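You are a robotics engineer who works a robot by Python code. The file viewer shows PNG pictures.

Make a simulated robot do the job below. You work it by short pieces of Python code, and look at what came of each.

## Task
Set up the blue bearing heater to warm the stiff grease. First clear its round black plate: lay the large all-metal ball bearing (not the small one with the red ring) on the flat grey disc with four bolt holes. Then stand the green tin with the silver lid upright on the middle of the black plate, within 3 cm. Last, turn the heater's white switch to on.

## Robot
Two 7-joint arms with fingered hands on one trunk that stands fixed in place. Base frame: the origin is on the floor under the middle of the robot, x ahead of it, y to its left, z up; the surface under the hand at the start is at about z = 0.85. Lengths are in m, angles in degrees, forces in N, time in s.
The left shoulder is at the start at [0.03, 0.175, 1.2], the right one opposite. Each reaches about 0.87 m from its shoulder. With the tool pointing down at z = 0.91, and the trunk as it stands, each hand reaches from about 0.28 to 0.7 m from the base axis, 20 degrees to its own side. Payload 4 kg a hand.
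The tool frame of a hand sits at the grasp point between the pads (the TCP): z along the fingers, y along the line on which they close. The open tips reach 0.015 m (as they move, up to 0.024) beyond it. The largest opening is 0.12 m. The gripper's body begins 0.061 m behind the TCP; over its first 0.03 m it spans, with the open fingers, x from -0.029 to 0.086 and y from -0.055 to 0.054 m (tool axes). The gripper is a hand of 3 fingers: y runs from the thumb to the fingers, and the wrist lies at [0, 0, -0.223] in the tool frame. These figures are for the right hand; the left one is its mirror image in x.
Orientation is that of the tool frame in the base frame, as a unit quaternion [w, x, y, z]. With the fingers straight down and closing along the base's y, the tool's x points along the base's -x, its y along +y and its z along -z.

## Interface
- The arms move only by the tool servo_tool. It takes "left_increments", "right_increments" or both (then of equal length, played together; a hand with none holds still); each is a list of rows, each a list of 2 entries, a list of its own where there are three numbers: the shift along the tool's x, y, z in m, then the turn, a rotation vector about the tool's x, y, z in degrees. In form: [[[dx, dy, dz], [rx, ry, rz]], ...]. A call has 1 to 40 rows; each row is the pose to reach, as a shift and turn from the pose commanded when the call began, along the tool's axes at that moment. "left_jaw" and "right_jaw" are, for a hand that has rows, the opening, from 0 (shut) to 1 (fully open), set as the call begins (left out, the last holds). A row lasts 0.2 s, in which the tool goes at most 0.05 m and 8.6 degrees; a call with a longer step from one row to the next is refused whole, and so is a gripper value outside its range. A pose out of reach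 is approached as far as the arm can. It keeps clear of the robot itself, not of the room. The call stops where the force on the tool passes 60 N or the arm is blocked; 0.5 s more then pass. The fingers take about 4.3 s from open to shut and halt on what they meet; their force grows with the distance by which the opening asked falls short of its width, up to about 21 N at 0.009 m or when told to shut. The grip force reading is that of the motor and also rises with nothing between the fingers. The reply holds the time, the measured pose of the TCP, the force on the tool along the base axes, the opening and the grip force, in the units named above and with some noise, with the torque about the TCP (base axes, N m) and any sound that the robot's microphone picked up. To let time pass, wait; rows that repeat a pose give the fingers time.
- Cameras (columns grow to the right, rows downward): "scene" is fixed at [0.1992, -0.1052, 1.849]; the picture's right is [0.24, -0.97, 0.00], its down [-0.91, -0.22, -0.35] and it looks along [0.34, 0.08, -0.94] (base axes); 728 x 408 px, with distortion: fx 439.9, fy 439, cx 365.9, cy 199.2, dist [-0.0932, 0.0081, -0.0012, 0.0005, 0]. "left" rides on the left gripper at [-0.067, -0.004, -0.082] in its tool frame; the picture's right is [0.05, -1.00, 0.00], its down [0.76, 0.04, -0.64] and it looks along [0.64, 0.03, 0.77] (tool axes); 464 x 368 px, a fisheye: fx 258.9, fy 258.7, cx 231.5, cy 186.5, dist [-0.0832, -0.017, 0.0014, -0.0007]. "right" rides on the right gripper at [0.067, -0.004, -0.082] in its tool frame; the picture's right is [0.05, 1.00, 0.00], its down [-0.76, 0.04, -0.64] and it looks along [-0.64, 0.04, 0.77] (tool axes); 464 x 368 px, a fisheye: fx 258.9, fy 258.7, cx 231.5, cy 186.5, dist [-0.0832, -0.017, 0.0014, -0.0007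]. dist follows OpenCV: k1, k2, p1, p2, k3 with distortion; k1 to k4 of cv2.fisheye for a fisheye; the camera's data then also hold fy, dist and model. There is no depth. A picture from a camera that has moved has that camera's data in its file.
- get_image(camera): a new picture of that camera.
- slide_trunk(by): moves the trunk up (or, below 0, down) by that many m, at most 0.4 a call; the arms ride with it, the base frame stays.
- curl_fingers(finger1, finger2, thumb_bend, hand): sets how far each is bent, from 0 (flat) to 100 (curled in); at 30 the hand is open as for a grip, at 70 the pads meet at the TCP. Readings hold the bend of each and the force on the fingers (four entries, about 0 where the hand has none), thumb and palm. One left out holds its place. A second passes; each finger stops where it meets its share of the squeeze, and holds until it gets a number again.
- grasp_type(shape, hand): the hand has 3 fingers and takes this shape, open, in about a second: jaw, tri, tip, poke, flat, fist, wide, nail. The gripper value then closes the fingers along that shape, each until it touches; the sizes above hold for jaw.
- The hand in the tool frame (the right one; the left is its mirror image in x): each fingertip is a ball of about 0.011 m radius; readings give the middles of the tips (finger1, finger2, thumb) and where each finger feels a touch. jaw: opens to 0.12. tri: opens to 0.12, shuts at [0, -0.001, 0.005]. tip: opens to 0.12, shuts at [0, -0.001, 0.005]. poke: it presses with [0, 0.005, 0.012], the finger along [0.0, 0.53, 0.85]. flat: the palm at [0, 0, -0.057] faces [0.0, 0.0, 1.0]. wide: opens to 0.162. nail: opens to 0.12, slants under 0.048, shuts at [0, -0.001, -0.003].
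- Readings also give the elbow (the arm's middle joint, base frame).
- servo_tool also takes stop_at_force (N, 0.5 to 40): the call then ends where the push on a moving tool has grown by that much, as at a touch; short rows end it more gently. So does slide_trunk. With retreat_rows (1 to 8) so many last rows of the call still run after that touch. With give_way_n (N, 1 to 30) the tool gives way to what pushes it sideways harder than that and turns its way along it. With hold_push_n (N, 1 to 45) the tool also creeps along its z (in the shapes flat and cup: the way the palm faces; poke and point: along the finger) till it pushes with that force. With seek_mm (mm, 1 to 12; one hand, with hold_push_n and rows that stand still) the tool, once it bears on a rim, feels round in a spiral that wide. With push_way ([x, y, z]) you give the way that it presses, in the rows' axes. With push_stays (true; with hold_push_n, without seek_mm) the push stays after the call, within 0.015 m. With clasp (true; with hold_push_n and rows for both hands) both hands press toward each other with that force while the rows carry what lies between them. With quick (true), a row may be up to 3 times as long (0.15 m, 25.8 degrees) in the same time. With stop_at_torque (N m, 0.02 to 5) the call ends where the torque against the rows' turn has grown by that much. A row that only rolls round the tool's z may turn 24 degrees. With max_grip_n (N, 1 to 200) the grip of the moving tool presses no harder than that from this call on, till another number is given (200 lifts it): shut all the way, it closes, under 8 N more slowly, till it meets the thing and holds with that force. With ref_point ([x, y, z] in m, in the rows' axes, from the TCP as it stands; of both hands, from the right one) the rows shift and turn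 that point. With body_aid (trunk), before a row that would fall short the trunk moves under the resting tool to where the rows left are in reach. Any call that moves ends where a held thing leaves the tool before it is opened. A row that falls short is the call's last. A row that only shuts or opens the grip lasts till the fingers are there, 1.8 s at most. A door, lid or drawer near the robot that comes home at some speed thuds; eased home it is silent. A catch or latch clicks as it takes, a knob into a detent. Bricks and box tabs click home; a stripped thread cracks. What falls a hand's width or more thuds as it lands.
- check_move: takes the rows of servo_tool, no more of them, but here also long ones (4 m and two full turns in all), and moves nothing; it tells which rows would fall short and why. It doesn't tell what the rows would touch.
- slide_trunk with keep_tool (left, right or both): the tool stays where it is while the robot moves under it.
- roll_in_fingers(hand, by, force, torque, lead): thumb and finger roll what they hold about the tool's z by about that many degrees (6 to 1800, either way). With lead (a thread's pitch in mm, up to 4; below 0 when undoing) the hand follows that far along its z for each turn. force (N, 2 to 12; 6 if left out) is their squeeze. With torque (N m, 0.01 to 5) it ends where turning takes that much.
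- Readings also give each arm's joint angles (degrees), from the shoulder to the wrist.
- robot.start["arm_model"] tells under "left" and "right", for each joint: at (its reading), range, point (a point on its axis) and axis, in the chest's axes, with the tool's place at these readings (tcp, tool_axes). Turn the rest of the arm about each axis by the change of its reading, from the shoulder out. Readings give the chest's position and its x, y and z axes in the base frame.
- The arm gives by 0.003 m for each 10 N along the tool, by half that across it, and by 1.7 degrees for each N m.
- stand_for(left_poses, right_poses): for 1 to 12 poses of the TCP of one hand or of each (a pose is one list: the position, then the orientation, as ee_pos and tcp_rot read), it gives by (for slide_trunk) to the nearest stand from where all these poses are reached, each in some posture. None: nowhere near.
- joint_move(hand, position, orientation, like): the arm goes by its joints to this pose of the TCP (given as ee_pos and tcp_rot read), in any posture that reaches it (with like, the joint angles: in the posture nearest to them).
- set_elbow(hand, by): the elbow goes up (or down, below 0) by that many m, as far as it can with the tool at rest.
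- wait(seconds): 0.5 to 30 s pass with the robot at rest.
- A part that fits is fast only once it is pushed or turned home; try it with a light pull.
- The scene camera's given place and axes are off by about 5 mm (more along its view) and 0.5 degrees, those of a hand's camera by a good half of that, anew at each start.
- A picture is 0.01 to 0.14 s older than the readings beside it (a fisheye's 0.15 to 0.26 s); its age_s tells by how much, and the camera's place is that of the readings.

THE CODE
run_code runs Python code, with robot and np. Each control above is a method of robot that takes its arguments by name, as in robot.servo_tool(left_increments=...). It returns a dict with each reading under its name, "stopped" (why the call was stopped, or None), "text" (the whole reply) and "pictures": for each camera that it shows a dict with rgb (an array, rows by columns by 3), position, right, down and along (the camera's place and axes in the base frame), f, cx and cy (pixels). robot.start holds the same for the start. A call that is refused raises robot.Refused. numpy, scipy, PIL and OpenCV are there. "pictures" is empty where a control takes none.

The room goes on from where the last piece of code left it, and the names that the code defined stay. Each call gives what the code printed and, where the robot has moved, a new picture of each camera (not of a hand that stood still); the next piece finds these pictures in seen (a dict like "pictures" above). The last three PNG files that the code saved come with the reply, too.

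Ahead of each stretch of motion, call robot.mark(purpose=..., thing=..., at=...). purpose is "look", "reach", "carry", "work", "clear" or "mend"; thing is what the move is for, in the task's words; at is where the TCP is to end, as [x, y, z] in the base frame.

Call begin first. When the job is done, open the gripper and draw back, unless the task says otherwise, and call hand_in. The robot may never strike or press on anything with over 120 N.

Request:
begin()

```text
The code runs in /workdir/runs/start0.
time_s: 0.0
left_ee_pos: [0.466, 0.1081, 1.2346]
left_tcp_rot: [0.0, -0.001, 1.0, 0.0]
left_ft_force: [0.5, -0.3, 0.5]
left_torque: [0.01, -0.01, -0.01]
left_grip_width: 0.1197
left_grasp_force: 0.0
left_shape: jaw
left_bend: [30.0, 30.0, 30.0]
left_finger forces: [0.0, 0.0, 0.1, 0.0, 0.1, 0.1]
left_fingertips: [[-0.0151, 0.0714, 0.0051], [0.0151, 0.0711, 0.0048], [0.0, -0.0713, 0.0029]]
left_joint angles: [-17.6, 22.6, 2.1, 88.0, -20.2, 77.2, 115.5]
left_elbow: [0.1807, 0.2304, 1.4951]
right_ee_pos: [0.3887, -0.3135, 1.2264]
right_tcp_rot: [-0.001, 0.0, 1.0, 0.001]
right_ft_force: [-0.1, -0.4, 0.3]
right_torque: [0.0, -0.03, -0.01]
right_grip_width: 0.1202
right_grasp_force: 0.1
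right_shape: jaw
right_bend: [30.0, 30.0, 30.0]
right_finger forces: [0.0, 0.0, 0.1, 0.1, 0.0, 0.0]
right_fingertips: [[0.0155, 0.0702, 0.0048], [-0.0148, 0.07, 0.0054], [0.0003, -0.0725, 0.0031]]
right_joint angles: [6.8, 3.5, -0.2, 102.2, -20.8, 72.9, -91.2]
right_elbow: [0.0856, -0.2944, 1.506]
trunk travel left (down, up): [-0.261, 0.279]
chest position: [-0.0004, -0.0001, 1.1996]
chest axes: [[1.0, 0.0, -0.0003], [0.0, 1.0, 0.0], [0.0003, 0.0, 1.0]]
at 0 s; pictures: scene, right, left
```

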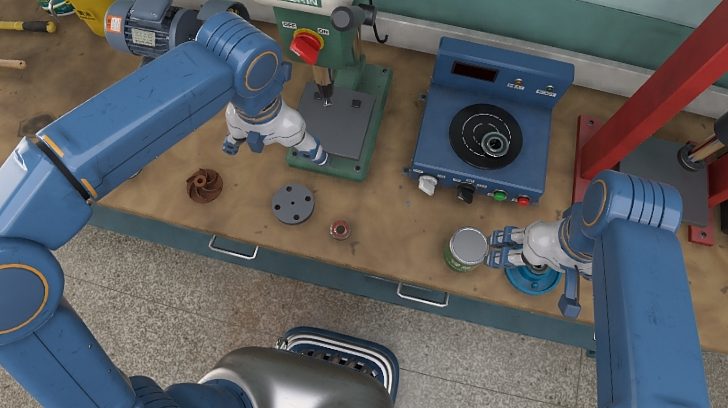

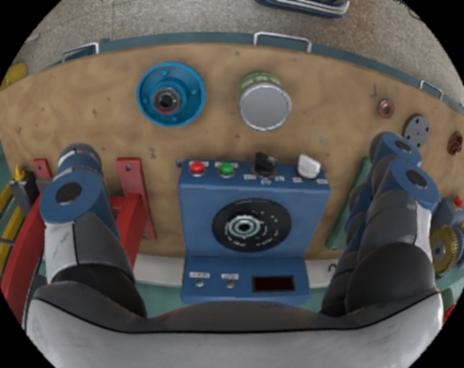

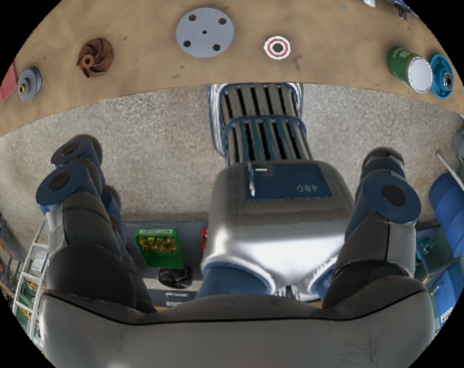

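```python
import cv2
from PIL import Image
S=robot.start
print(S.keys())
for k,p in S['pictures'].items():
    print(k,{a:(b if a!='rgb' else b.shape) for a,b in p.items()})
print(S['arm_model'])
def crop(p,x0,y0,x1,y1,s,name):
    im=Image.fromarray(p['rgb'][y0:y1,x0:x1]).resize(((x1-x0)*s,(y1-y0)*s),Image.BICUBIC); im.save(name)
P=S['pictures']
crop(P['scene'],390,20,600,290,4,'a.png')
crop(P['right'],160,50,350,310,4,'b.png')
crop(P['scene'],250,160,380,260,6,'c.png')
```

```text
dict_keys(['stopped', 'text', 'time_s', 'left_ee_pos', 'left_tcp_rot', 'left_ft_force', 'left_torque', 'left_grip_width', 'left_grasp_force', 'left_shape', 'left_bend', 'left_finger forces', 'left_fingertips', 'left_joint angles', 'left_elbow', 'right_ee_pos', 'right_tcp_rot', 'right_ft_force', 'right_torque', 'right_grip_width', 'right_grasp_force', 'right_shape', 'right_bend', 'right_finger forces', 'right_fingertips', 'right_joint angles', 'right_elbow', 'trunk travel left (down, up)', 'chest position', 'chest axes', 'pictures', 'arm_model'])
scene {'position': array([ 0.1992, -0.1052,  1.849 ]), 'right': array([ 0.2386, -0.9711,  0.    ]), 'down': array([-0.9098, -0.2235, -0.3496]), 'along': array([ 0.3395,  0.0834, -0.9369]), 'f': 439.9, 'cx': 365.9, 'cy': 199.2, 'fy': 439.0, 'dist': array([-0.0932,  0.0081, -0.0012,  0.0005,  0.    ]), 'model': 'radial', 'age_s': 0.064, 'rgb': (408, 728, 3)}
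right {'position': array([ 0.3221, -0.317 ,  1.3079]), 'right': array([-5.270e-02,  9.986e-01,  5.000e-04]), 'down': array([0.7653, 0.0401, 0.6424]), 'along': array([ 0.6416,  0.0343, -0.7664]), 'f': 258.9, 'cx': 231.5, 'cy': 186.5, 'fy': 258.7, 'dist': array([-0.0832, -0.017 ,  0.0014, -0.0007]), 'model': 'fisheye', 'age_s': 0.238, 'rgb': (368, 464, 3)}
left {'position': array([0.5334, 0.1048, 1.3165]), 'right': array([-0.0546, -0.9985,  0.0013]), 'down': array([-0.7639,  0.0426,  0.6439]), 'along': array([-0.6429,  0.0342, -0.7651]), 'f': 258.9, 'cx': 231.5, 'cy': 186.5, 'fy': 258.7, 'dist': array([-0.0832, -0.017 ,  0.0014, -0.0007]), 'model': 'fisheye', 'age_s': 0.178, 'rgb': (368, 464, 3)}
{'left': {'at': [-17.6, 22.61, 2.13, 87.99, -20.18, 77.22, 115.48], 'range': [[-129.0, 129.0], [-84.0, 118.0], [-147.0, 147.0], [2.0, 147.0], [-164.0, 164.0], [-115.0, 115.0], [-172.0, 172.0]], 'point': [[0.0297, 0.1202, -0.1501], [0.0296, 0.175, 0.0002], [0.0662, 0.1957, 0.0908], [0.1827, 0.2287, 0.293], [0.2813, 0.1954, 0.3043], [0.4653, 0.1078, 0.2581], [0.4653, 0.1078, 0.1881]], 'axis': [[-0.0003, 0.3429, 0.9394], [0.3024, 0.8954, -0.3268], [-0.3661, -0.2074, -0.9072], [0.3349, 0.8801, -0.3364], [-0.8805, 0.4195, 0.2209], [0.4301, 0.9028, 0.0001], [-0.0004, 0.0001, 1.0]], 'slides': [False, False, False, False, False, False, False], 'tcp': [0.4654, 0.1078, 0.0355], 'tool_axes': [[-1.0, -0.0001, -0.0004], [-0.0001, 1.0, -0.0001], [0.0004, -0.0001, -1.0]]}, 'right': {'at': [6.84, 3.46, -0.25, 102.19, -20.82, 72.9, -91.16], 'range': [[-129.0, 129.0], [-84.0, 118.0], [-147.0, 147.0], [2.0, 147.0], [-164.0, 164.0], [-115.0, 115.0], [-172.0, 172.0]], 'point': [[0.0297, -0.1201, -0.1501], [0.0296, -0.175, 0.0002], [0.0356, -0.2098, 0.0936], [0.0851, -0.2946, 0.3079], [0.1887, -0.3094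, 0.3112], [0.3883, -0.3134, 0.2498], [0.3883, -0.3134, 0.1798]], 'axis': [[0.0003, 0.3429, -0.9394], [0.1189, 0.9327, 0.3405], [0.0596, -0.349, 0.9352], [0.1232, 0.9323, 0.3401], [0.9557, -0.0191, -0.2938], [0.0201, 0.9998, 0.0004], [0.0003, 0.0004, -1.0]], 'slides': [False, False, False, False, False, False, False], 'tcp': [0.3884, -0.3134, 0.0272], 'tool_axes': [[-1.0, -0.0001, -0.0003], [-0.0001, 1.0, 0.0004], [0.0003, 0.0004, -1.0]]}}
at 0 s; pictures: a.png, b.png, c.png
```

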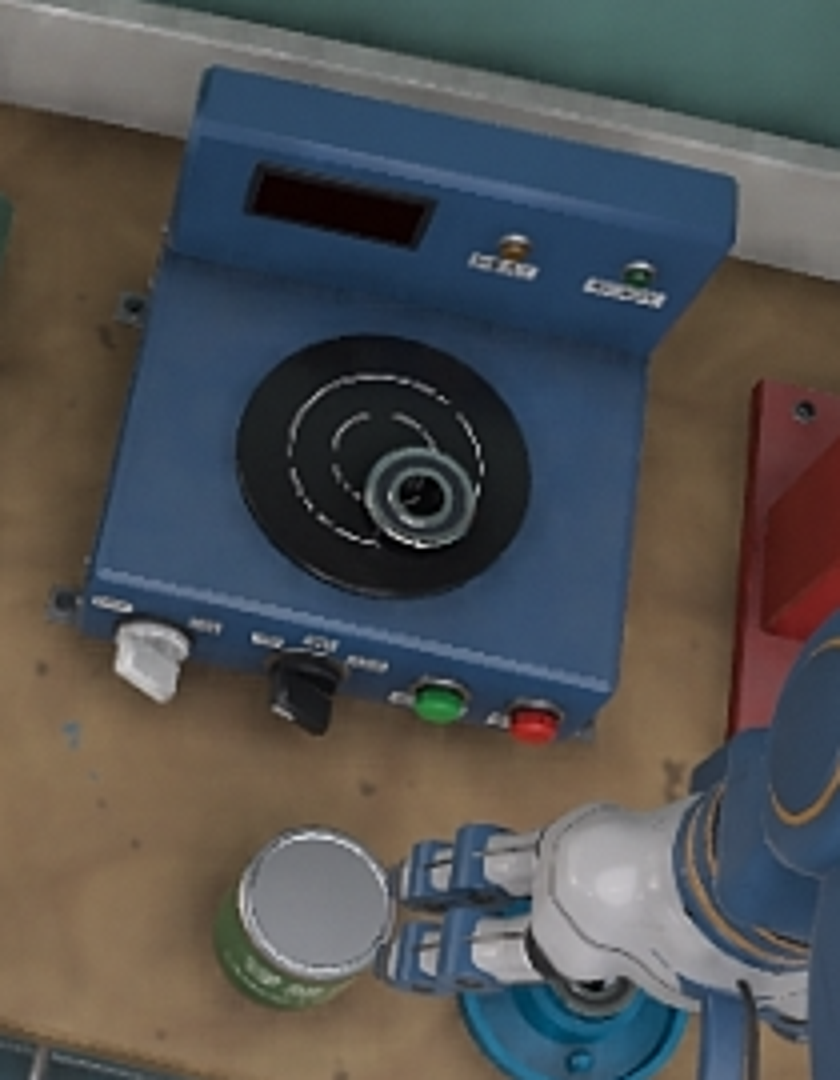

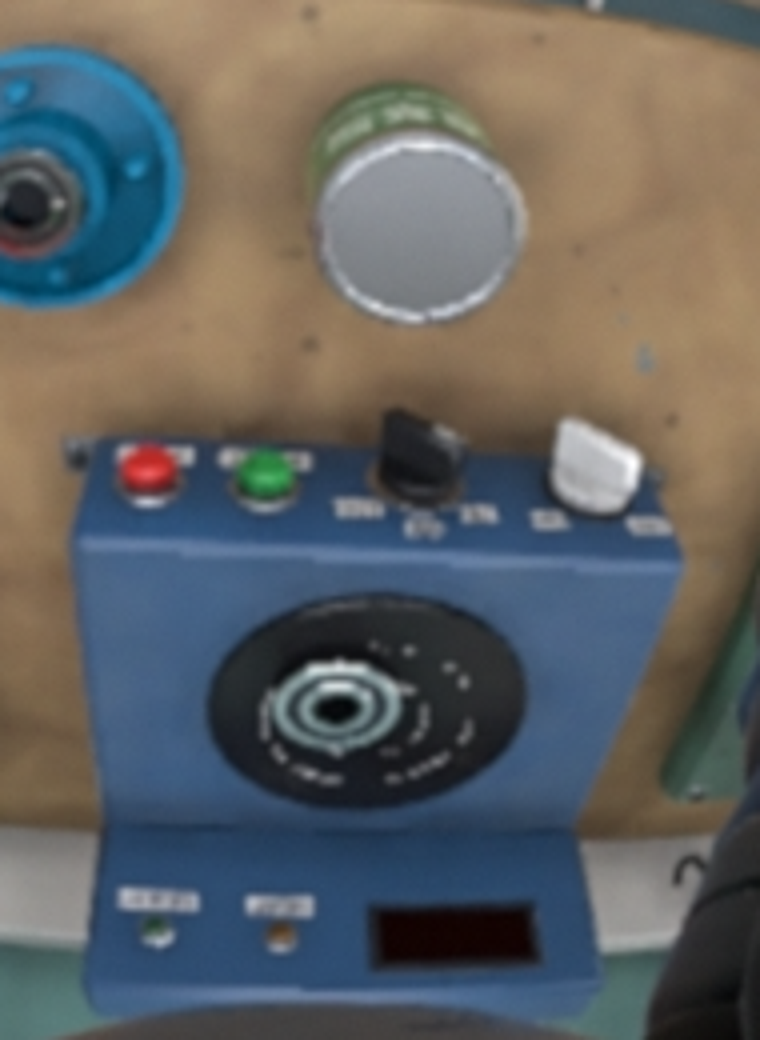

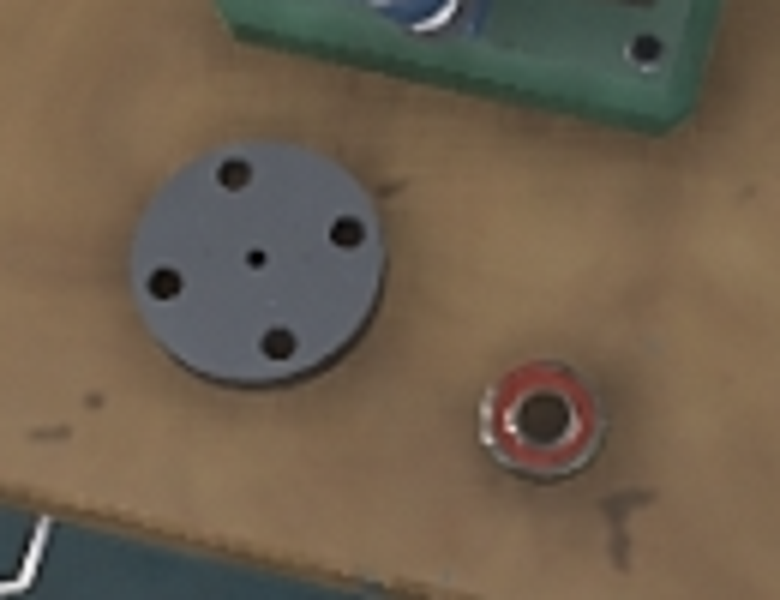

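```python
from scipy.spatial.transform import Rotation as Rot, Slerp
from scipy.optimize import least_squares
np.set_printoptions(precision=4,suppress=True,linewidth=160)
def KM(p): return np.array([[p['f'],0,p['cx']],[0,p['fy'],p['cy']],[0,0,1.]])
def CR(p): return np.stack([p['right'],p['down'],p['along']],1)
def ray(p,u,v):
    pt=np.array([[[u,v]]],float)
    if p['model']=='fisheye': n=cv2.fisheye.undistortPoints(pt,KM(p),np.array(p['dist']).reshape(4,1))
    else: n=cv2.undistortPoints(pt,KM(p),np.array(p['dist']))
    d=CR(p)@np.array([n[0,0,0],n[0,0,1],1]); return d/np.linalg.norm(d)
def proj(p,X):
    X=np.atleast_2d(np.array(X,float)); c=(X-p['position'])@CR(p)
    if p['model']=='fisheye': uv,_=cv2.fisheye.projectPoints(c.reshape(-1,1,3),np.zeros(3),np.zeros(3),KM(p),np.array(p['dist']).reshape(4,1))
    else: uv,_=cv2.projectPoints(c.reshape(-1,1,3),np.zeros(3),np.zeros(3),KM(p),np.array(p['dist']))
    return uv.reshape(-1,2)
def onz(p,u,v,z):
    d=ray(p,u,v); return p['position']+d*(z-p['position'][2])/d[2]
def tri(*obs):
    A=np.zeros((3,3));b=np.zeros(3)
    for p,u,v in obs:
        d=ray(p,u,v);M=np.eye(3)-np.outer(d,d);A+=M;b+=M@p['position']
    X=np.linalg.solve(A,b)
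    return X,[np.round(proj(p,X)[0]-[u,v],1).tolist() for p,u,v in obs]
def un(x0,y0,s): return lambda u,v:(x0+(u+.5)/s-.5,y0+(v+.5)/s-.5)
a=un(390,20,4);b=un(160,50,4);c=un(250,160,6)
sc,rc,lc=P['scene'],P['right'],P['left']
for n,pa,pb in [('bearing',(421,496),(337,709)),('plate',(383,463),(367,703)),('tin',(316,902),(420,227)),('green',(437,703),(266,468)),('red',(533,726),(147,464)),('cornerL',(97,573),(680,563)),('cornerR',(611,688),(80,541)),('backL',(168,250),(580,828)),('backR',(648,357),(105,825)),('lampO',(515,250),(281,935)),('lampG',(640,277),(157,928)),('knob corner',(166,700),(566,420)),('knob corner2',(119,662),(640,457)),('spot',(367,789),(310,345)),('spot2',(72,735),(645,357)),('spot3',(41,668),(672,419)),('towerL',(200,117),(602,985)),('towerR',(735,235),(88,985))]:
    print(n,*tri((sc,*a(*pa)),(rc,*b(*pb))))
print('disc',*tri((sc,*c(256,258)),(lc,204.5,32)))
print('disc',*tri((sc,*c(256,258)),(lc,204.5,32),(rc,416,131)))
print('small',*tri((sc,*c(543,417)),(lc,277,47),(rc,386,108)))
crop(lc,160,0,310,80,6,'c.png')
crop(sc,400,160,490,215,12,'a.png')
crop(rc,245,140,335,195,12,'b.png')
```

```text
bearing [ 0.7162 -0.2747  0.9667] [[-1.9, 0.9], [-1.8, 1.3]]
plate [ 0.7511 -0.255   0.9328] [[-2.4, 1.2], [-2.2, 1.8]]
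tin [ 0.4721 -0.26    0.9435] [[-1.2, 2.4], [-1.1, 3.5]]
green [ 0.624  -0.3158  0.8939] [[-2.3, 1.5], [-2.2, 2.2]]
red [ 0.6286 -0.3759  0.8854] [[-2.1, 0.9], [-2.0, 1.5]]
cornerL [ 0.6339 -0.1067  0.9427] [[-1.6, 1.9], [-1.5, 2.3]]
cornerR [ 0.6448 -0.4053  0.9275] [[-2.2, 0.4], [-2.2, 1.1]]
backL [ 0.8563 -0.1037  0.9477] [[-2.2, 1.5], [-1.8, 1.7]]
backR [ 0.8625 -0.4052  0.9429] [[-0.9, 0.1], [-0.7, 0.3]]
lampO [ 0.8541 -0.2959  1.0233] [[-1.7, 0.5], [-1.5, 0.7]]
lampG [ 0.8571 -0.3684  1.0204] [[-2.0, 0.3], [-1.7, 0.6]]
knob corner [ 0.5927 -0.1637  0.882 ] [[-1.3, 1.6], [-1.1, 2.1]]
knob corner2 [ 0.5962 -0.1304  0.9092] [[-1.8, 2.4], [-1.6, 3.0]]
spot [ 0.5804 -0.2945  0.8445] [[-1.6, 1.6], [-1.4, 2.2]]
spot2 [ 0.5692 -0.1152  0.8505] [[-1.1, 1.9], [-0.9, 2.2]]
spot3 [ 0.6089 -0.0874  0.8469] [[-1.2, 1.8], [-1.0, 2.1]]
towerL [ 0.8659 -0.1044  1.0607] [[-2.4, 1.4], [-2.0, 1.6]]
towerR [ 0.8721 -0.4076  1.0554] [[-2.0, 0.1], [-1.7, 0.4]]
disc [0.5018 0.1498 0.8749] [[-0.6, 0.1], [0.7, -0.4]]
disc [0.5014 0.1527 0.8571] [[-0.6, 2.5], [0.1, -0.7], [-0.1, 1.9]]
small [0.4655 0.026  0.8572] [[-1.4, 2.1], [0.7, -0.0], [-0.6, 2.2]]
at 0 s; pictures: c.png, a.png, b.png
```

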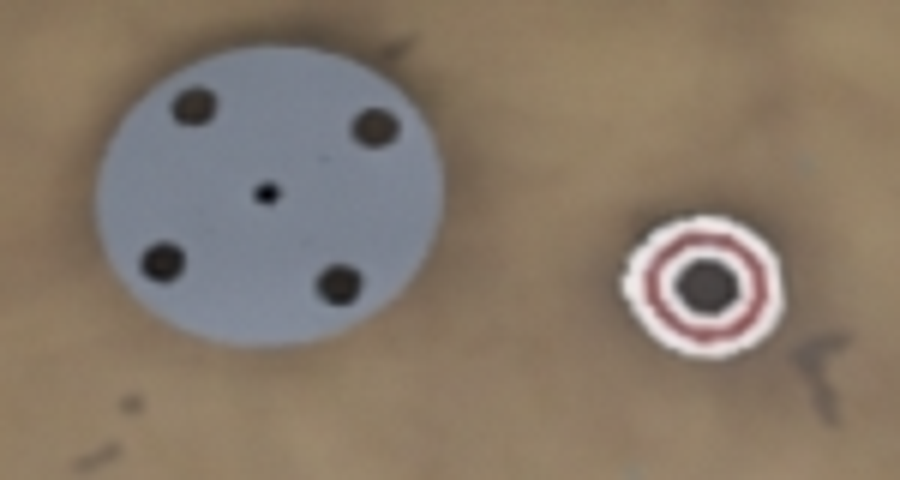

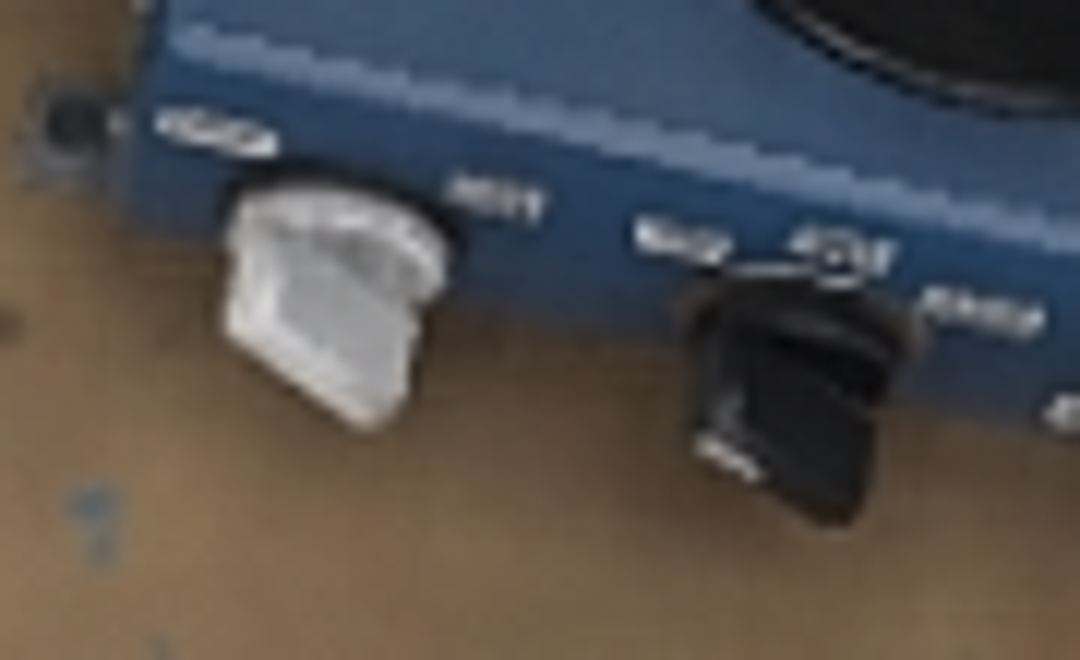

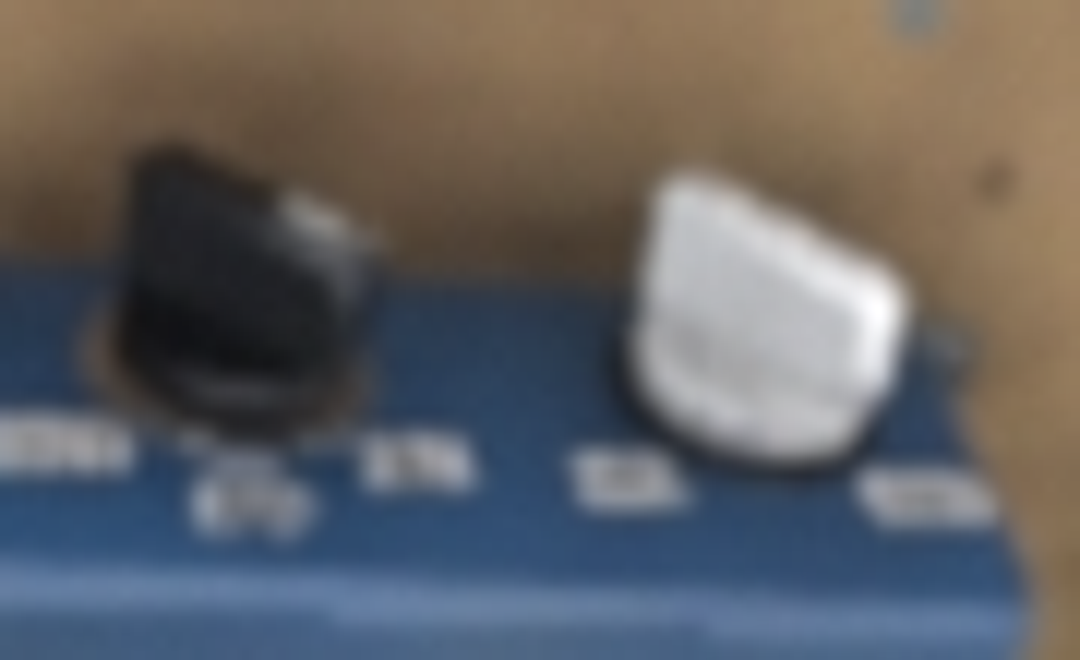

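```python
def q2R(q): return Rot.from_quat([q[1],q[2],q[3],q[0]])
def R2q(R):
    q=R.as_quat(); return [q[3],q[0],q[1],q[2]]
last=S
def pose(r=None,h='right'):
    r=r or last
    return np.array(r[h+'_ee_pos']),q2R(r[h+'_tcp_rot'])
DOWN=q2R([0,0,1,0])
def rv(ax,deg): return Rot.from_rotvec(np.array(ax,float)/np.linalg.norm(ax)*np.radians(deg))
def ori(az,tilt,roll=0):
    # fingers lean outward by tilt toward azimuth az; roll about the base z before tilting
    return rv([0,0,1],az)*rv([0,1,0],-tilt)*rv([0,0,1],roll)*DOWN
def rows_of(poses,start):
    p0,R0=start
    return [[R0.inv().apply(np.array(p)-p0).tolist(),np.degrees((R0.inv()*R).as_rotvec()).tolist()] for p,R in poses]
from scipy.interpolate import PchipInterpolator, CubicSpline
def path(start,wps,v=0.035,w=6.5,nmin=2):
    ps=np.array([start[0]]+[np.array(p,float) for p,_ in wps]); Rs=Rot.concatenate([start[1]]+[R for _,R in wps])
    d=[max(np.linalg.norm(ps[i+1]-ps[i])/v,np.degrees((Rs[i].inv()*Rs[i+1]).magnitude())/w,1e-3) for i in range(len(ps)-1)]
    s=np.r_[0,np.cumsum(d)]; f=PchipInterpolator(s,ps); sl=Slerp(s,Rs)
    n=max(nmin,int(np.ceil(s[-1]))+2)
    wt=np.array([min(1,(i+1)/3,(n-i)/3) for i in range(n)]); t=np.minimum(np.cumsum(wt)/wt.sum()*s[-1],s[-1])
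    return [(f(x),sl(x)) for x in t]
def show(r,h='right'):
    print('stopped',r['stopped'],'t',r['time_s'])
    for k in ['ee_pos','tcp_rot','ft_force','torque','grip_width','grasp_force','finger forces','fingertips','joint angles','elbow']: print(' ',k,r.get(h+'_'+k))
    print('  chest',r.get('chest position'))
    for k in r:
        if k not in S: print('  *',k,r[k])
def go(wps,jaw=None,v=0.035,w=6.5,start=None,nmin=2,**kw):
    global last,cmd
    st=start or pose()
    pp=path(st,wps,v,w,nmin)
    if jaw is not None: kw['right_jaw']=jaw
    last=robot.servo_tool(right_increments=rows_of(pp,st),**kw)
    cmd=pp[-1]
    show(last); return last
def chk(wps):
    print(robot.check_move(right_increments=rows_of(wps,pose()))['text'])
B=np.array([0.718,-0.275,0.968])
for t in [10,13,15,17,20]:
    R=ori(-8,t,-15)
    print(t,R.apply([0,1,0])); chk([(B-R.apply([0,0,0.08]),R),(B,R)])
for z in [0.96,0.97]:
    print(np.linalg.norm(onz(sc,*a(365,496),z)-onz(sc,*a(476,496),z)),np.linalg.norm(onz(rc,*b(273,709),z)-onz(rc,*b(402,709),z)))
print(np.linalg.norm(onz(sc,*a(238,902),.9435)-onz(sc,*a(394,902),.9435)),np.linalg.norm(onz(rc,*b(314,227),.9435)-onz(rc,*b(527,227),.9435)))
crop(sc,200,0,420,200,5,'a.png')
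```

```text
10 [0.3868 0.9211 0.0449]
right hand would fall short: row 1, 2 (row 1: the arm is stretched; short by 0.003 m and 0.0 degrees; no clear posture reaches the last pose from here; it does with the tool turned by [11.0, -28.0, 3.0] degrees about the base axes; with body_aid the robot looks for a place from which the rows are in reach)
right fingertips at the last pose, as now bent (base frame): [[0.733, -0.205, 0.964], [0.76, -0.217, 0.969], [0.691, -0.342, 0.962]]
13 [0.3842 0.9214 0.0582]
every row is in reach
right fingertips at the last pose, as now bent (base frame): [[0.733, -0.205, 0.964], [0.76, -0.217, 0.971], [0.692, -0.342, 0.962]]
15 [0.382  0.9217 0.067 ]
every row is in reach
right fingertips at the last pose, as now bent (base frame): [[0.733, -0.205, 0.965], [0.76, -0.217, 0.972], [0.692, -0.342, 0.961]]
17 [0.3795 0.9221 0.0757]
every row is in reach
right fingertips at the last pose, as now bent (base frame): [[0.733, -0.205, 0.965], [0.76, -0.217, 0.973], [0.692, -0.342, 0.96]]
20 [0.3753 0.9227 0.0885]
every row is in reach
right fingertips at the last pose, as now bent (base frame): [[0.734, -0.205, 0.965], [0.759, -0.217, 0.975], [0.693, -0.342, 0.959]]
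0.06447529401264382 0.0661888704761124
0.06375003761205167 0.0642863447366438
0.08375522138556538 0.08206419929167019
at 0 s; pictures: scene, a.png
```

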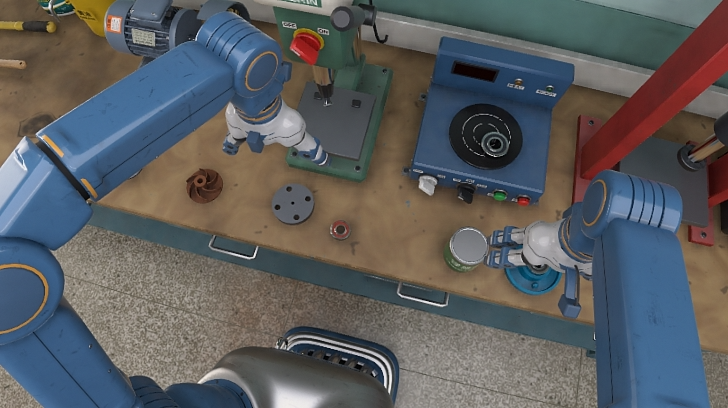

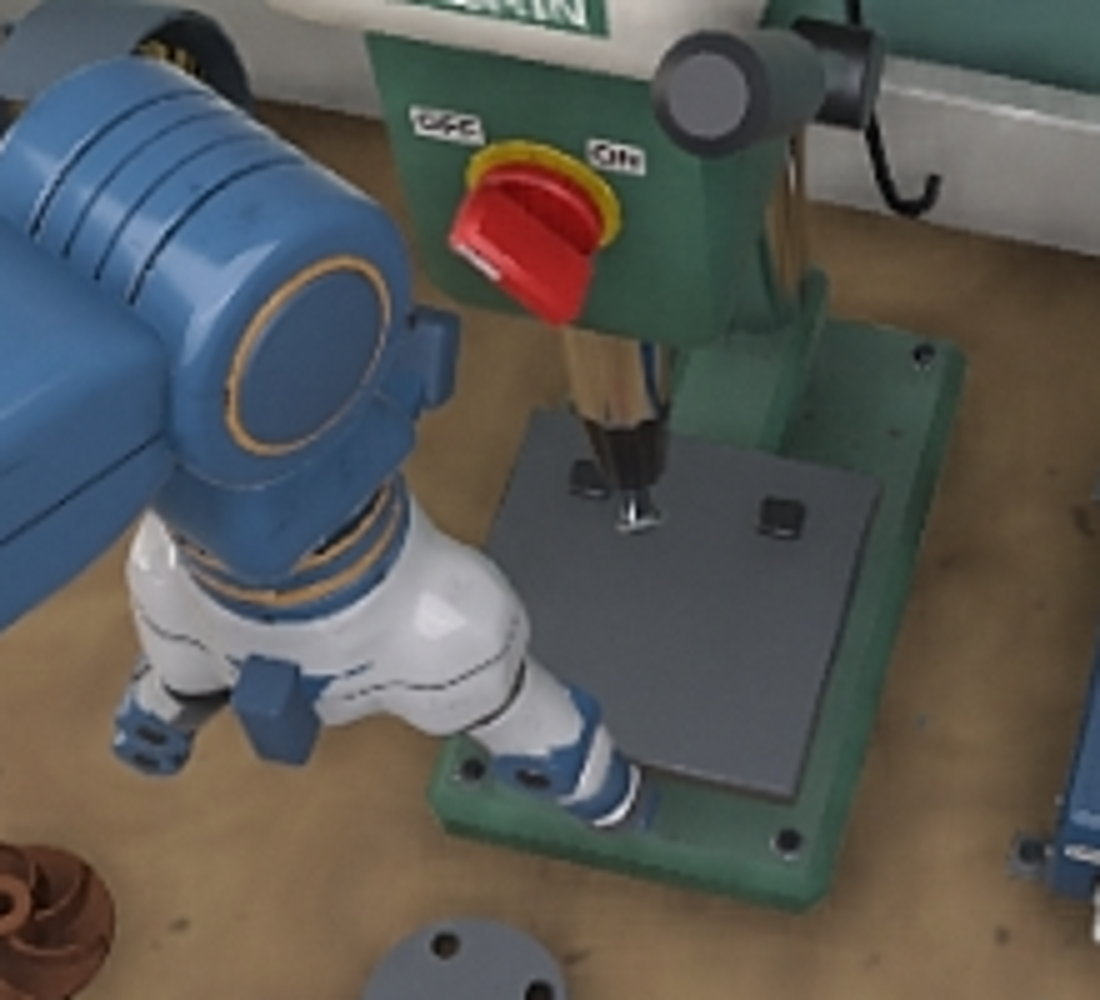

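```python
Rg=ori(-8,13,-15)
pre=B-Rg.apply([0,0,0.065])
robot.mark(purpose='reach',thing='large all-metal ball bearing',at=B.tolist())
r=go([((0.60,-0.285,1.13),ori(-6,11,-11)),(pre,Rg)],jaw=0.76)
```

```text
stopped None t 3.2
  ee_pos [0.7047, -0.2724, 1.0315]
  tcp_rot [0.112, 0.199, 0.974, 0.008]
  ft_force [0.1, -0.5, 0.1]
  torque [-0.01, -0.04, -0.01]
  grip_width 0.0906
  grasp_force 0.0
  finger forces [0.0, 0.0, 0.0, 0.1, 0.0, 0.0]
  fingertips [[0.0147, 0.0558, 0.005], [-0.015, 0.0557, 0.006], [0.0001, -0.0571, 0.0029]]
  joint angles [5.8, 66.8, -1.7, 33.7, -20.0, 65.0, -69.2]
  elbow [0.3501, -0.2416, 1.278]
  chest [-0.0004, -0.0001, 1.1996]
  * right joints allow a turn about the tool's z of [250.0, -110.0]
at 3 s; pictures: scene, right
```

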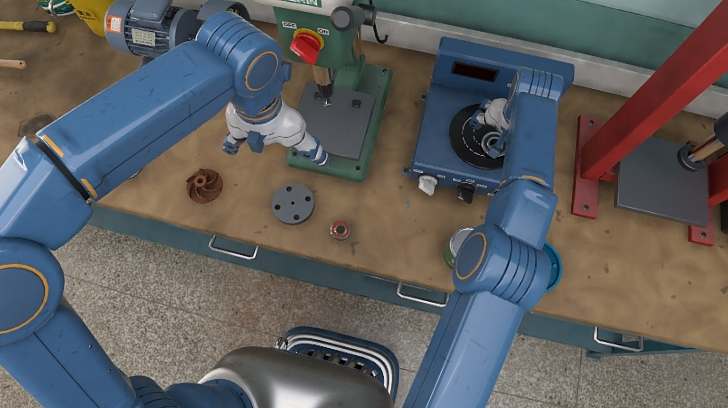

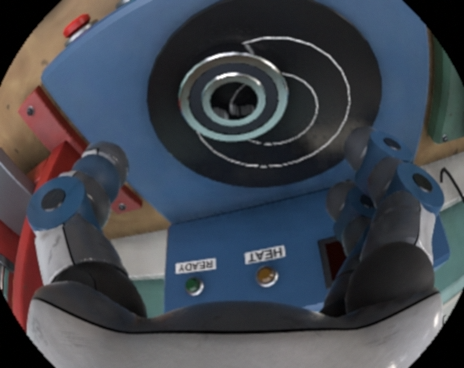

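```python
def avgimg(cam,n=4):
    ps=[robot.get_image(camera=cam)['pictures'][cam] for i in range(n)]
    p=dict(ps[-1]); p['rgb']=np.mean([q['rgb'].astype(float) for q in ps],0).round().astype(np.uint8)
    for k in ['position','right','down','along']: p[k]=np.mean([q[k] for q in ps],0)
    return p
r1=seen['right']; s1=seen['scene']
print({k:v for k,v in r1.items() if k!='rgb'})
crop(r1,140,0,390,200,5,'a.png')
g=dict(r1); g['rgb']=(255*(r1['rgb']/255.)**0.5).astype(np.uint8)
crop(g,165,30,305,155,8,'b.png')
crop(r1,150,200,350,310,6,'c.png')
```

```text
{'position': array([ 0.6257, -0.2483,  1.0976]), 'right': array([0.3362, 0.9407, 0.0461]), 'down': array([ 0.5589, -0.2387,  0.7941]), 'along': array([ 0.7581, -0.2412, -0.606 ]), 'f': 258.9, 'cx': 231.5, 'cy': 186.5, 'fy': 258.7, 'dist': array([-0.0832, -0.017 ,  0.0014, -0.0007]), 'model': 'fisheye', 'age_s': 0.227}
at 3 s; pictures: a.png, b.png, c.png
```

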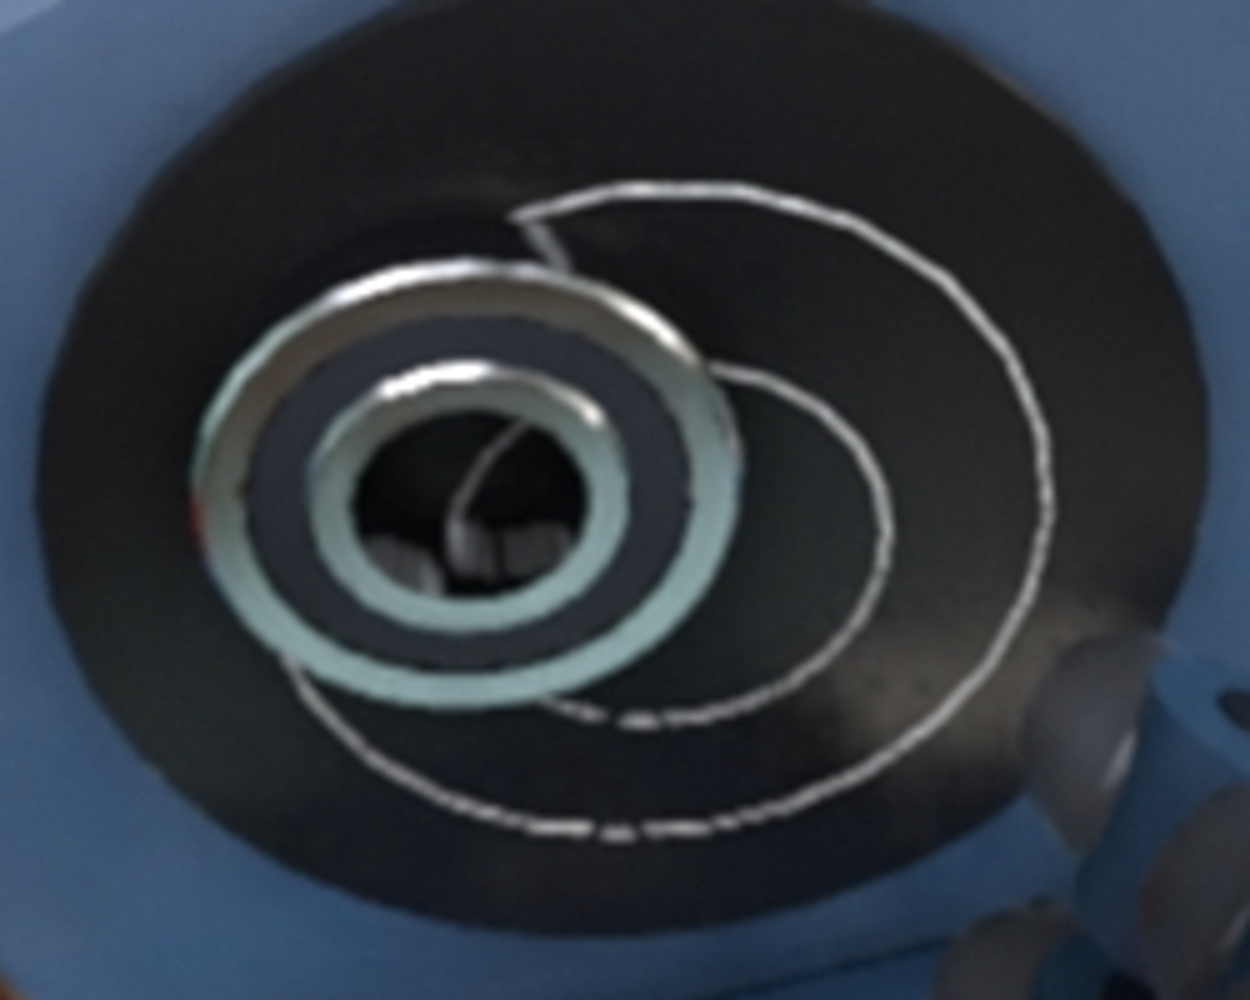

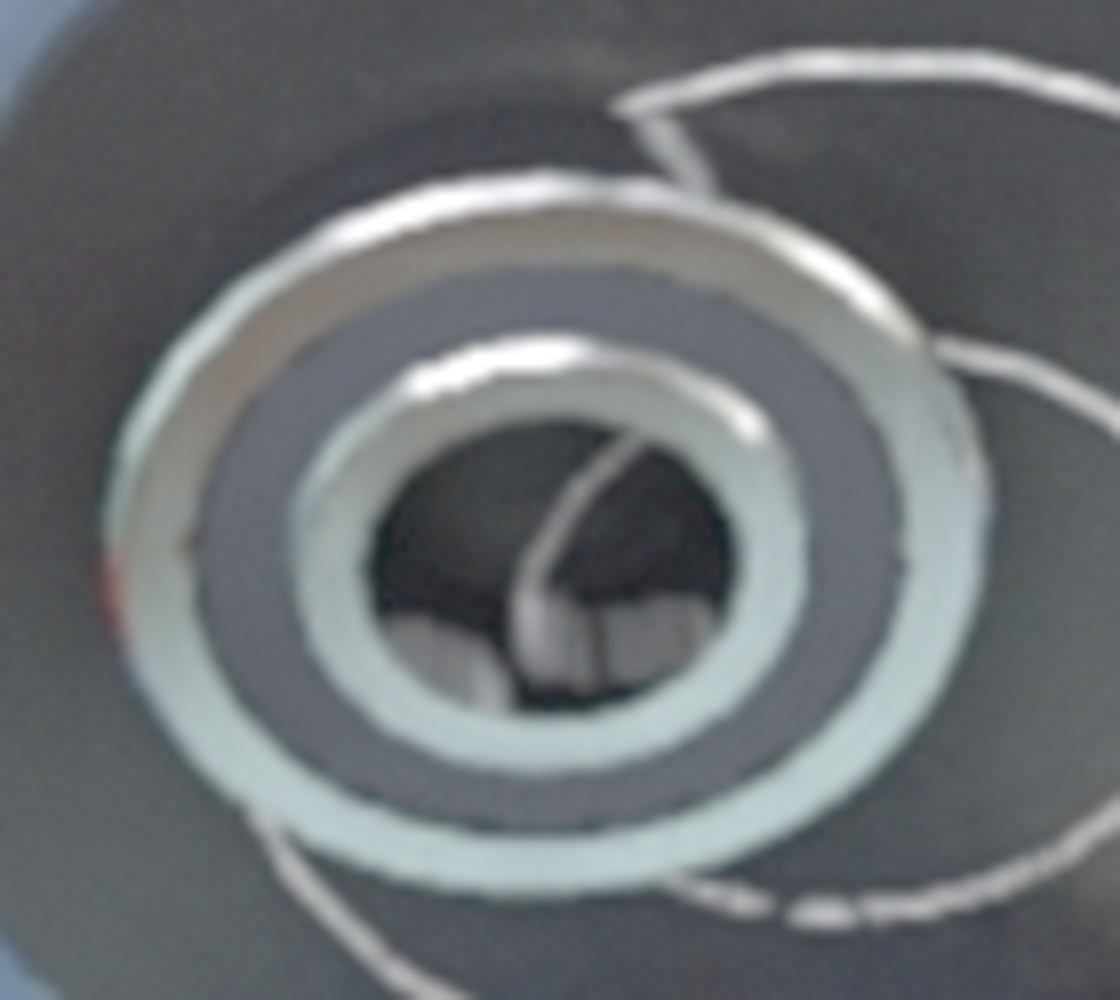

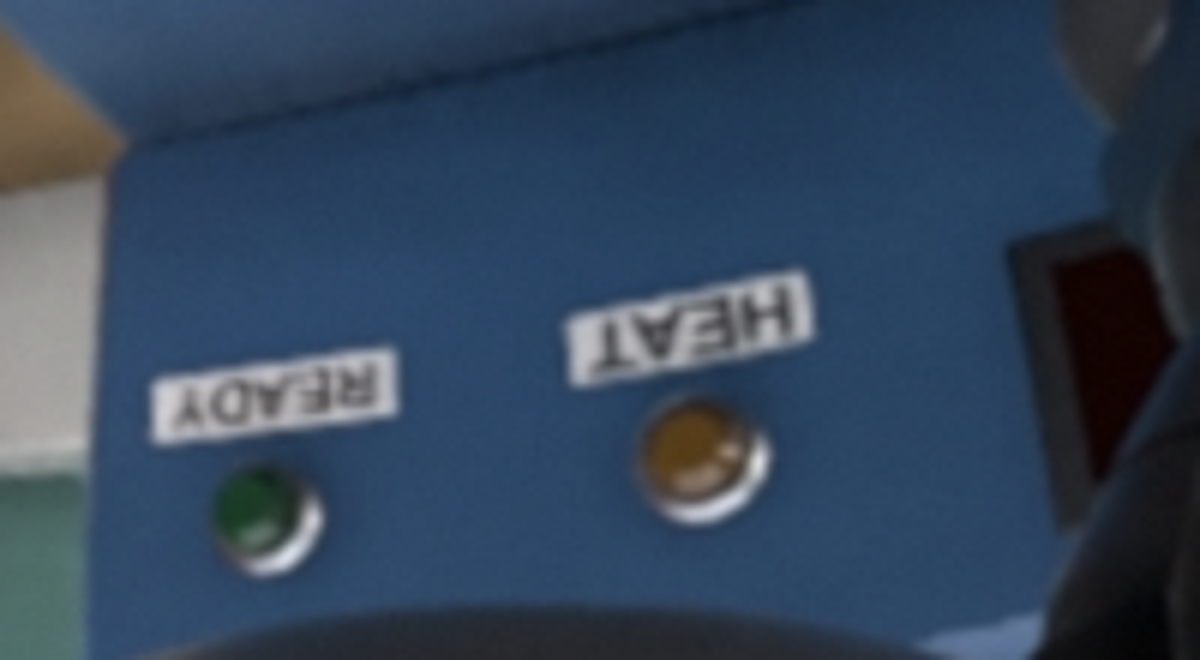

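```python
def circ(p,pts,z):
    X=np.array([onz(p,u,v,z)[:2] for u,v in pts])
    s=least_squares(lambda q:np.linalg.norm(X-q[:2],axis=1)-q[2],[*X.mean(0),0.03]); return s.x,np.abs(s.fun).max().round(4)
a1=un(140,0,5);b1=un(165,30,8);c1=un(150,200,6)
outer=[b1(*x) for x in [(104,540),(170,350),(340,218),(550,172),(780,222),(930,345),(990,520),(930,700),(760,845),(520,895),(300,840),(150,700)]]
bore=[b1(*x) for x in [(370,570),(430,460),(550,417),(690,465),(738,565),(680,675),(545,715),(420,675)]]
ring=[a1(*x) for x in [(530,213),(680,189),(850,222),(1000,345),(1047,490),(1000,660),(850,782),(620,833),(440,797),(310,695)]]
ring2=[a1(*x) for x in [(720,369),(820,410),(886,530),(830,655),(640,720),(560,708),(457,510),(520,428)]]
plate=[a1(*x) for x in [(37,500),(100,270),(250,95),(1000,72),(1150,230),(1208,430),(1180,590),(850,890),(590,937),(330,885),(150,760)]]
for z in [0.945,0.95,0.955,0.96,0.965,0.97]:
    print(z,'outer',*circ(r1,outer,z),'bore',*circ(r1,bore,z),'ring',*circ(r1,ring,z),'r2',*circ(r1,ring2,z),'plate',*circ(r1,plate,z))
plate0=[b(*x) for x in [(208,710),(250,635),(495,645),(526,700),(480,772),(360,810),(250,780)]]
outer0=[b(*x) for x in [(273,708),(295,675),(338,663),(385,677),(402,706),(380,738),(335,750),(292,738)]]
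rings=[a(*x) for x in [(290,452),(312,400),(378,376),(440,397),(483,465),(372,543),(322,519),(298,490)]]
outers=[a(*x) for x in [(365,495),(382,460),(420,447),(461,463),(476,497),(460,533),(420,547),(381,531)]]
for z in [0.945,0.95,0.955,0.96,0.965,0.97]:
    print(z,'rc plate',*circ(rc,plate0,z),'outer',*circ(rc,outer0,z),' sc ring',*circ(sc,rings,z),'outer',*circ(sc,outers,z))
print(tri((r1,*c1(690,328)),(rc,*b(280,906))),tri((r1,*c1(275,395)),(rc,*b(158,899))))
print(tri((r1,*c1(690,328)),(sc,*a(503,266))),tri((r1,*c1(275,395)),(sc,*a(624,292))))
# thickness from where the white ring meets the bearing's foot
for zt in [0.96,0.965,0.97]:
    q,_=circ(r1,outer,zt);qb,_=circ(r1,bore,zt)
    for th in [0.014,0.016,0.018,0.02,0.022]:
        print(zt,th,(np.linalg.norm(onz(r1,*b1(620,106),zt-th)[:2]-qb[:2])-q[2]).round(4),(np.linalg.norm(onz(r1,*b1(530,590),zt-th)[:2]-qb[:2])-qb[2]).round(4))
```

```text
0.945 outer [ 0.7235 -0.2744  0.0394] 0.0005 bore [ 0.7242 -0.2743  0.0163] 0.0002 ring [ 0.7437 -0.2489  0.0611] 0.0008 r2 [ 0.7434 -0.2492  0.0333] 0.0004 plate [ 0.7421 -0.249   0.0925] 0.0005
0.95 outer [ 0.7203 -0.2735  0.0381] 0.0004 bore [ 0.721  -0.2734  0.0158] 0.0002 ring [ 0.7399 -0.2488  0.0591] 0.0008 r2 [ 0.7396 -0.2491  0.0322] 0.0004 plate [ 0.7383 -0.249   0.0894] 0.0004
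0.955 outer [ 0.7171 -0.2727  0.0369] 0.0004 bore [ 0.7178 -0.2726  0.0152] 0.0002 ring [ 0.736  -0.2488  0.0571] 0.0008 r2 [ 0.7357 -0.2491  0.0311] 0.0004 plate [ 0.7345 -0.249   0.0864] 0.0004
0.96 outer [ 0.7139 -0.2718  0.0356] 0.0004 bore [ 0.7146 -0.2717  0.0147] 0.0002 ring [ 0.7321 -0.2488  0.0551] 0.0008 r2 [ 0.7319 -0.2491  0.0301] 0.0004 plate [ 0.7307 -0.2489  0.0834] 0.0004
0.965 outer [ 0.7107 -0.271   0.0343] 0.0004 bore [ 0.7113 -0.2708  0.0142] 0.0002 ring [ 0.7283 -0.2488  0.0531] 0.0007 r2 [ 0.728  -0.2491  0.029 ] 0.0004 plate [ 0.7269 -0.2489  0.0803] 0.0004
0.97 outer [ 0.7075 -0.2701  0.033 ] 0.0004 bore [ 0.7081 -0.27    0.0136] 0.0001 ring [ 0.7244 -0.2488  0.0511] 0.0007 r2 [ 0.7241 -0.249   0.0279] 0.0003 plate [ 0.7231 -0.2489  0.0773] 0.0004
0.945 rc plate [ 0.7436 -0.2519  0.0861] 0.0024 outer [ 0.7365 -0.2682  0.0349] 0.0007  sc ring [ 0.7511 -0.2596  0.0568] 0.0008 outer [ 0.7321 -0.2827  0.0328] 0.0017
0.95 rc plate [ 0.7378 -0.2528  0.0849] 0.0023 outer [ 0.7308 -0.2689  0.0344] 0.0007  sc ring [ 0.748  -0.2587  0.0565] 0.0008 outer [ 0.7291 -0.2817  0.0326] 0.0017
0.955 rc plate [ 0.732  -0.2537  0.0837] 0.0023 outer [ 0.7251 -0.2696  0.0339] 0.0007  sc ring [ 0.745  -0.2579  0.0562] 0.0008 outer [ 0.7262 -0.2808  0.0324] 0.0016
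0.96 rc plate [ 0.7262 -0.2546  0.0826] 0.0023 outer [ 0.7194 -0.2702  0.0334] 0.0007  sc ring [ 0.7419 -0.257   0.0559] 0.0008 outer [ 0.7232 -0.2798  0.0323] 0.0016
0.965 rc plate [ 0.7204 -0.2555  0.0814] 0.0022 outer [ 0.7137 -0.2709  0.0329] 0.0007  sc ring [ 0.7389 -0.2562  0.0556] 0.0008 outer [ 0.7203 -0.2788  0.0321] 0.0016
0.97 rc plate [ 0.7145 -0.2564  0.0802] 0.0022 outer [ 0.708  -0.2716  0.0325] 0.0007  sc ring [ 0.7358 -0.2553  0.0553] 0.0007 outer [ 0.7173 -0.2778  0.0319] 0.0016
(array([ 0.8496, -0.2922,  1.0055]), [[-1.6, -1.6], [0.5, 0.8]]) (array([ 0.8482, -0.3637,  1.0056]), [[-1.1, -1.9], [0.3, 0.9]])
(array([ 0.859 , -0.2956,  1.0039]), [[-2.9, 0.7], [-1.3, -0.3]]) (array([ 0.8608, -0.3696,  1.0025]), [[-0.6, -0.1], [-0.2, -0.2]])
0.96 0.014 0.0015 -0.0036
0.96 0.016 0.0008 -0.0022
0.96 0.018 0.0001 -0.0009
0.96 0.02 -0.0006 0.0005
0.96 0.022 -0.0013 0.0018
0.965 0.014 0.0013 -0.0031
0.965 0.016 0.0006 -0.0018
0.965 0.018 -0.0001 -0.0004
0.965 0.02 -0.0008 0.0009
0.965 0.022 -0.0015 0.0023
0.97 0.014 0.001 -0.0026
0.97 0.016 0.0003 -0.0013
0.97 0.018 -0.0003 0.0001
0.97 0.02 -0.001 0.0014
0.97 0.022 -0.0017 0.0027
at 3 s; pictures: none, as the robot has not moved
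```

```python
from PIL import ImageDraw
def overlay(p,curves,box,s,name):
    x0,y0,x1,y1=box
    im=Image.fromarray(p['rgb'][y0:y1,x0:x1]).resize(((x1-x0)*s,(y1-y0)*s),Image.BICUBIC); d=ImageDraw.Draw(im)
    for X in curves:
        for u,v in (proj(p,X)-[x0,y0]+.5)*s-.5: d.ellipse([u-1.5,v-1.5,u+1.5,v+1.5],fill=(255,0,0))
    im.save(name)
def ball(p,C,r=0.011):
    d=C-p['position'];d/=np.linalg.norm(d);e1=np.cross(d,[0,0,1.]);e1/=np.linalg.norm(e1);e2=np.cross(d,e1)
    t=np.linspace(0,2*np.pi,30);return C+r*(np.outer(np.cos(t),e1)+np.outer(np.sin(t),e2))
def hc(C,r,n=40):
    t=np.linspace(0,2*np.pi,n);return np.array(C)+r*np.c_[np.cos(t),np.sin(t),0*t]
p,R=pose()
tips=p+R.apply(np.array(last['right_fingertips']))
overlay(r1,[ball(r1,t) for t in tips],(20,100,450,260),4,'a.png')
crop(r1,20,0,160,130,7,'b.png')
crop(rc,100,140,220,250,8,'c.png')
```

```text
at 3 s; pictures: a.png, b.png, c.png
```

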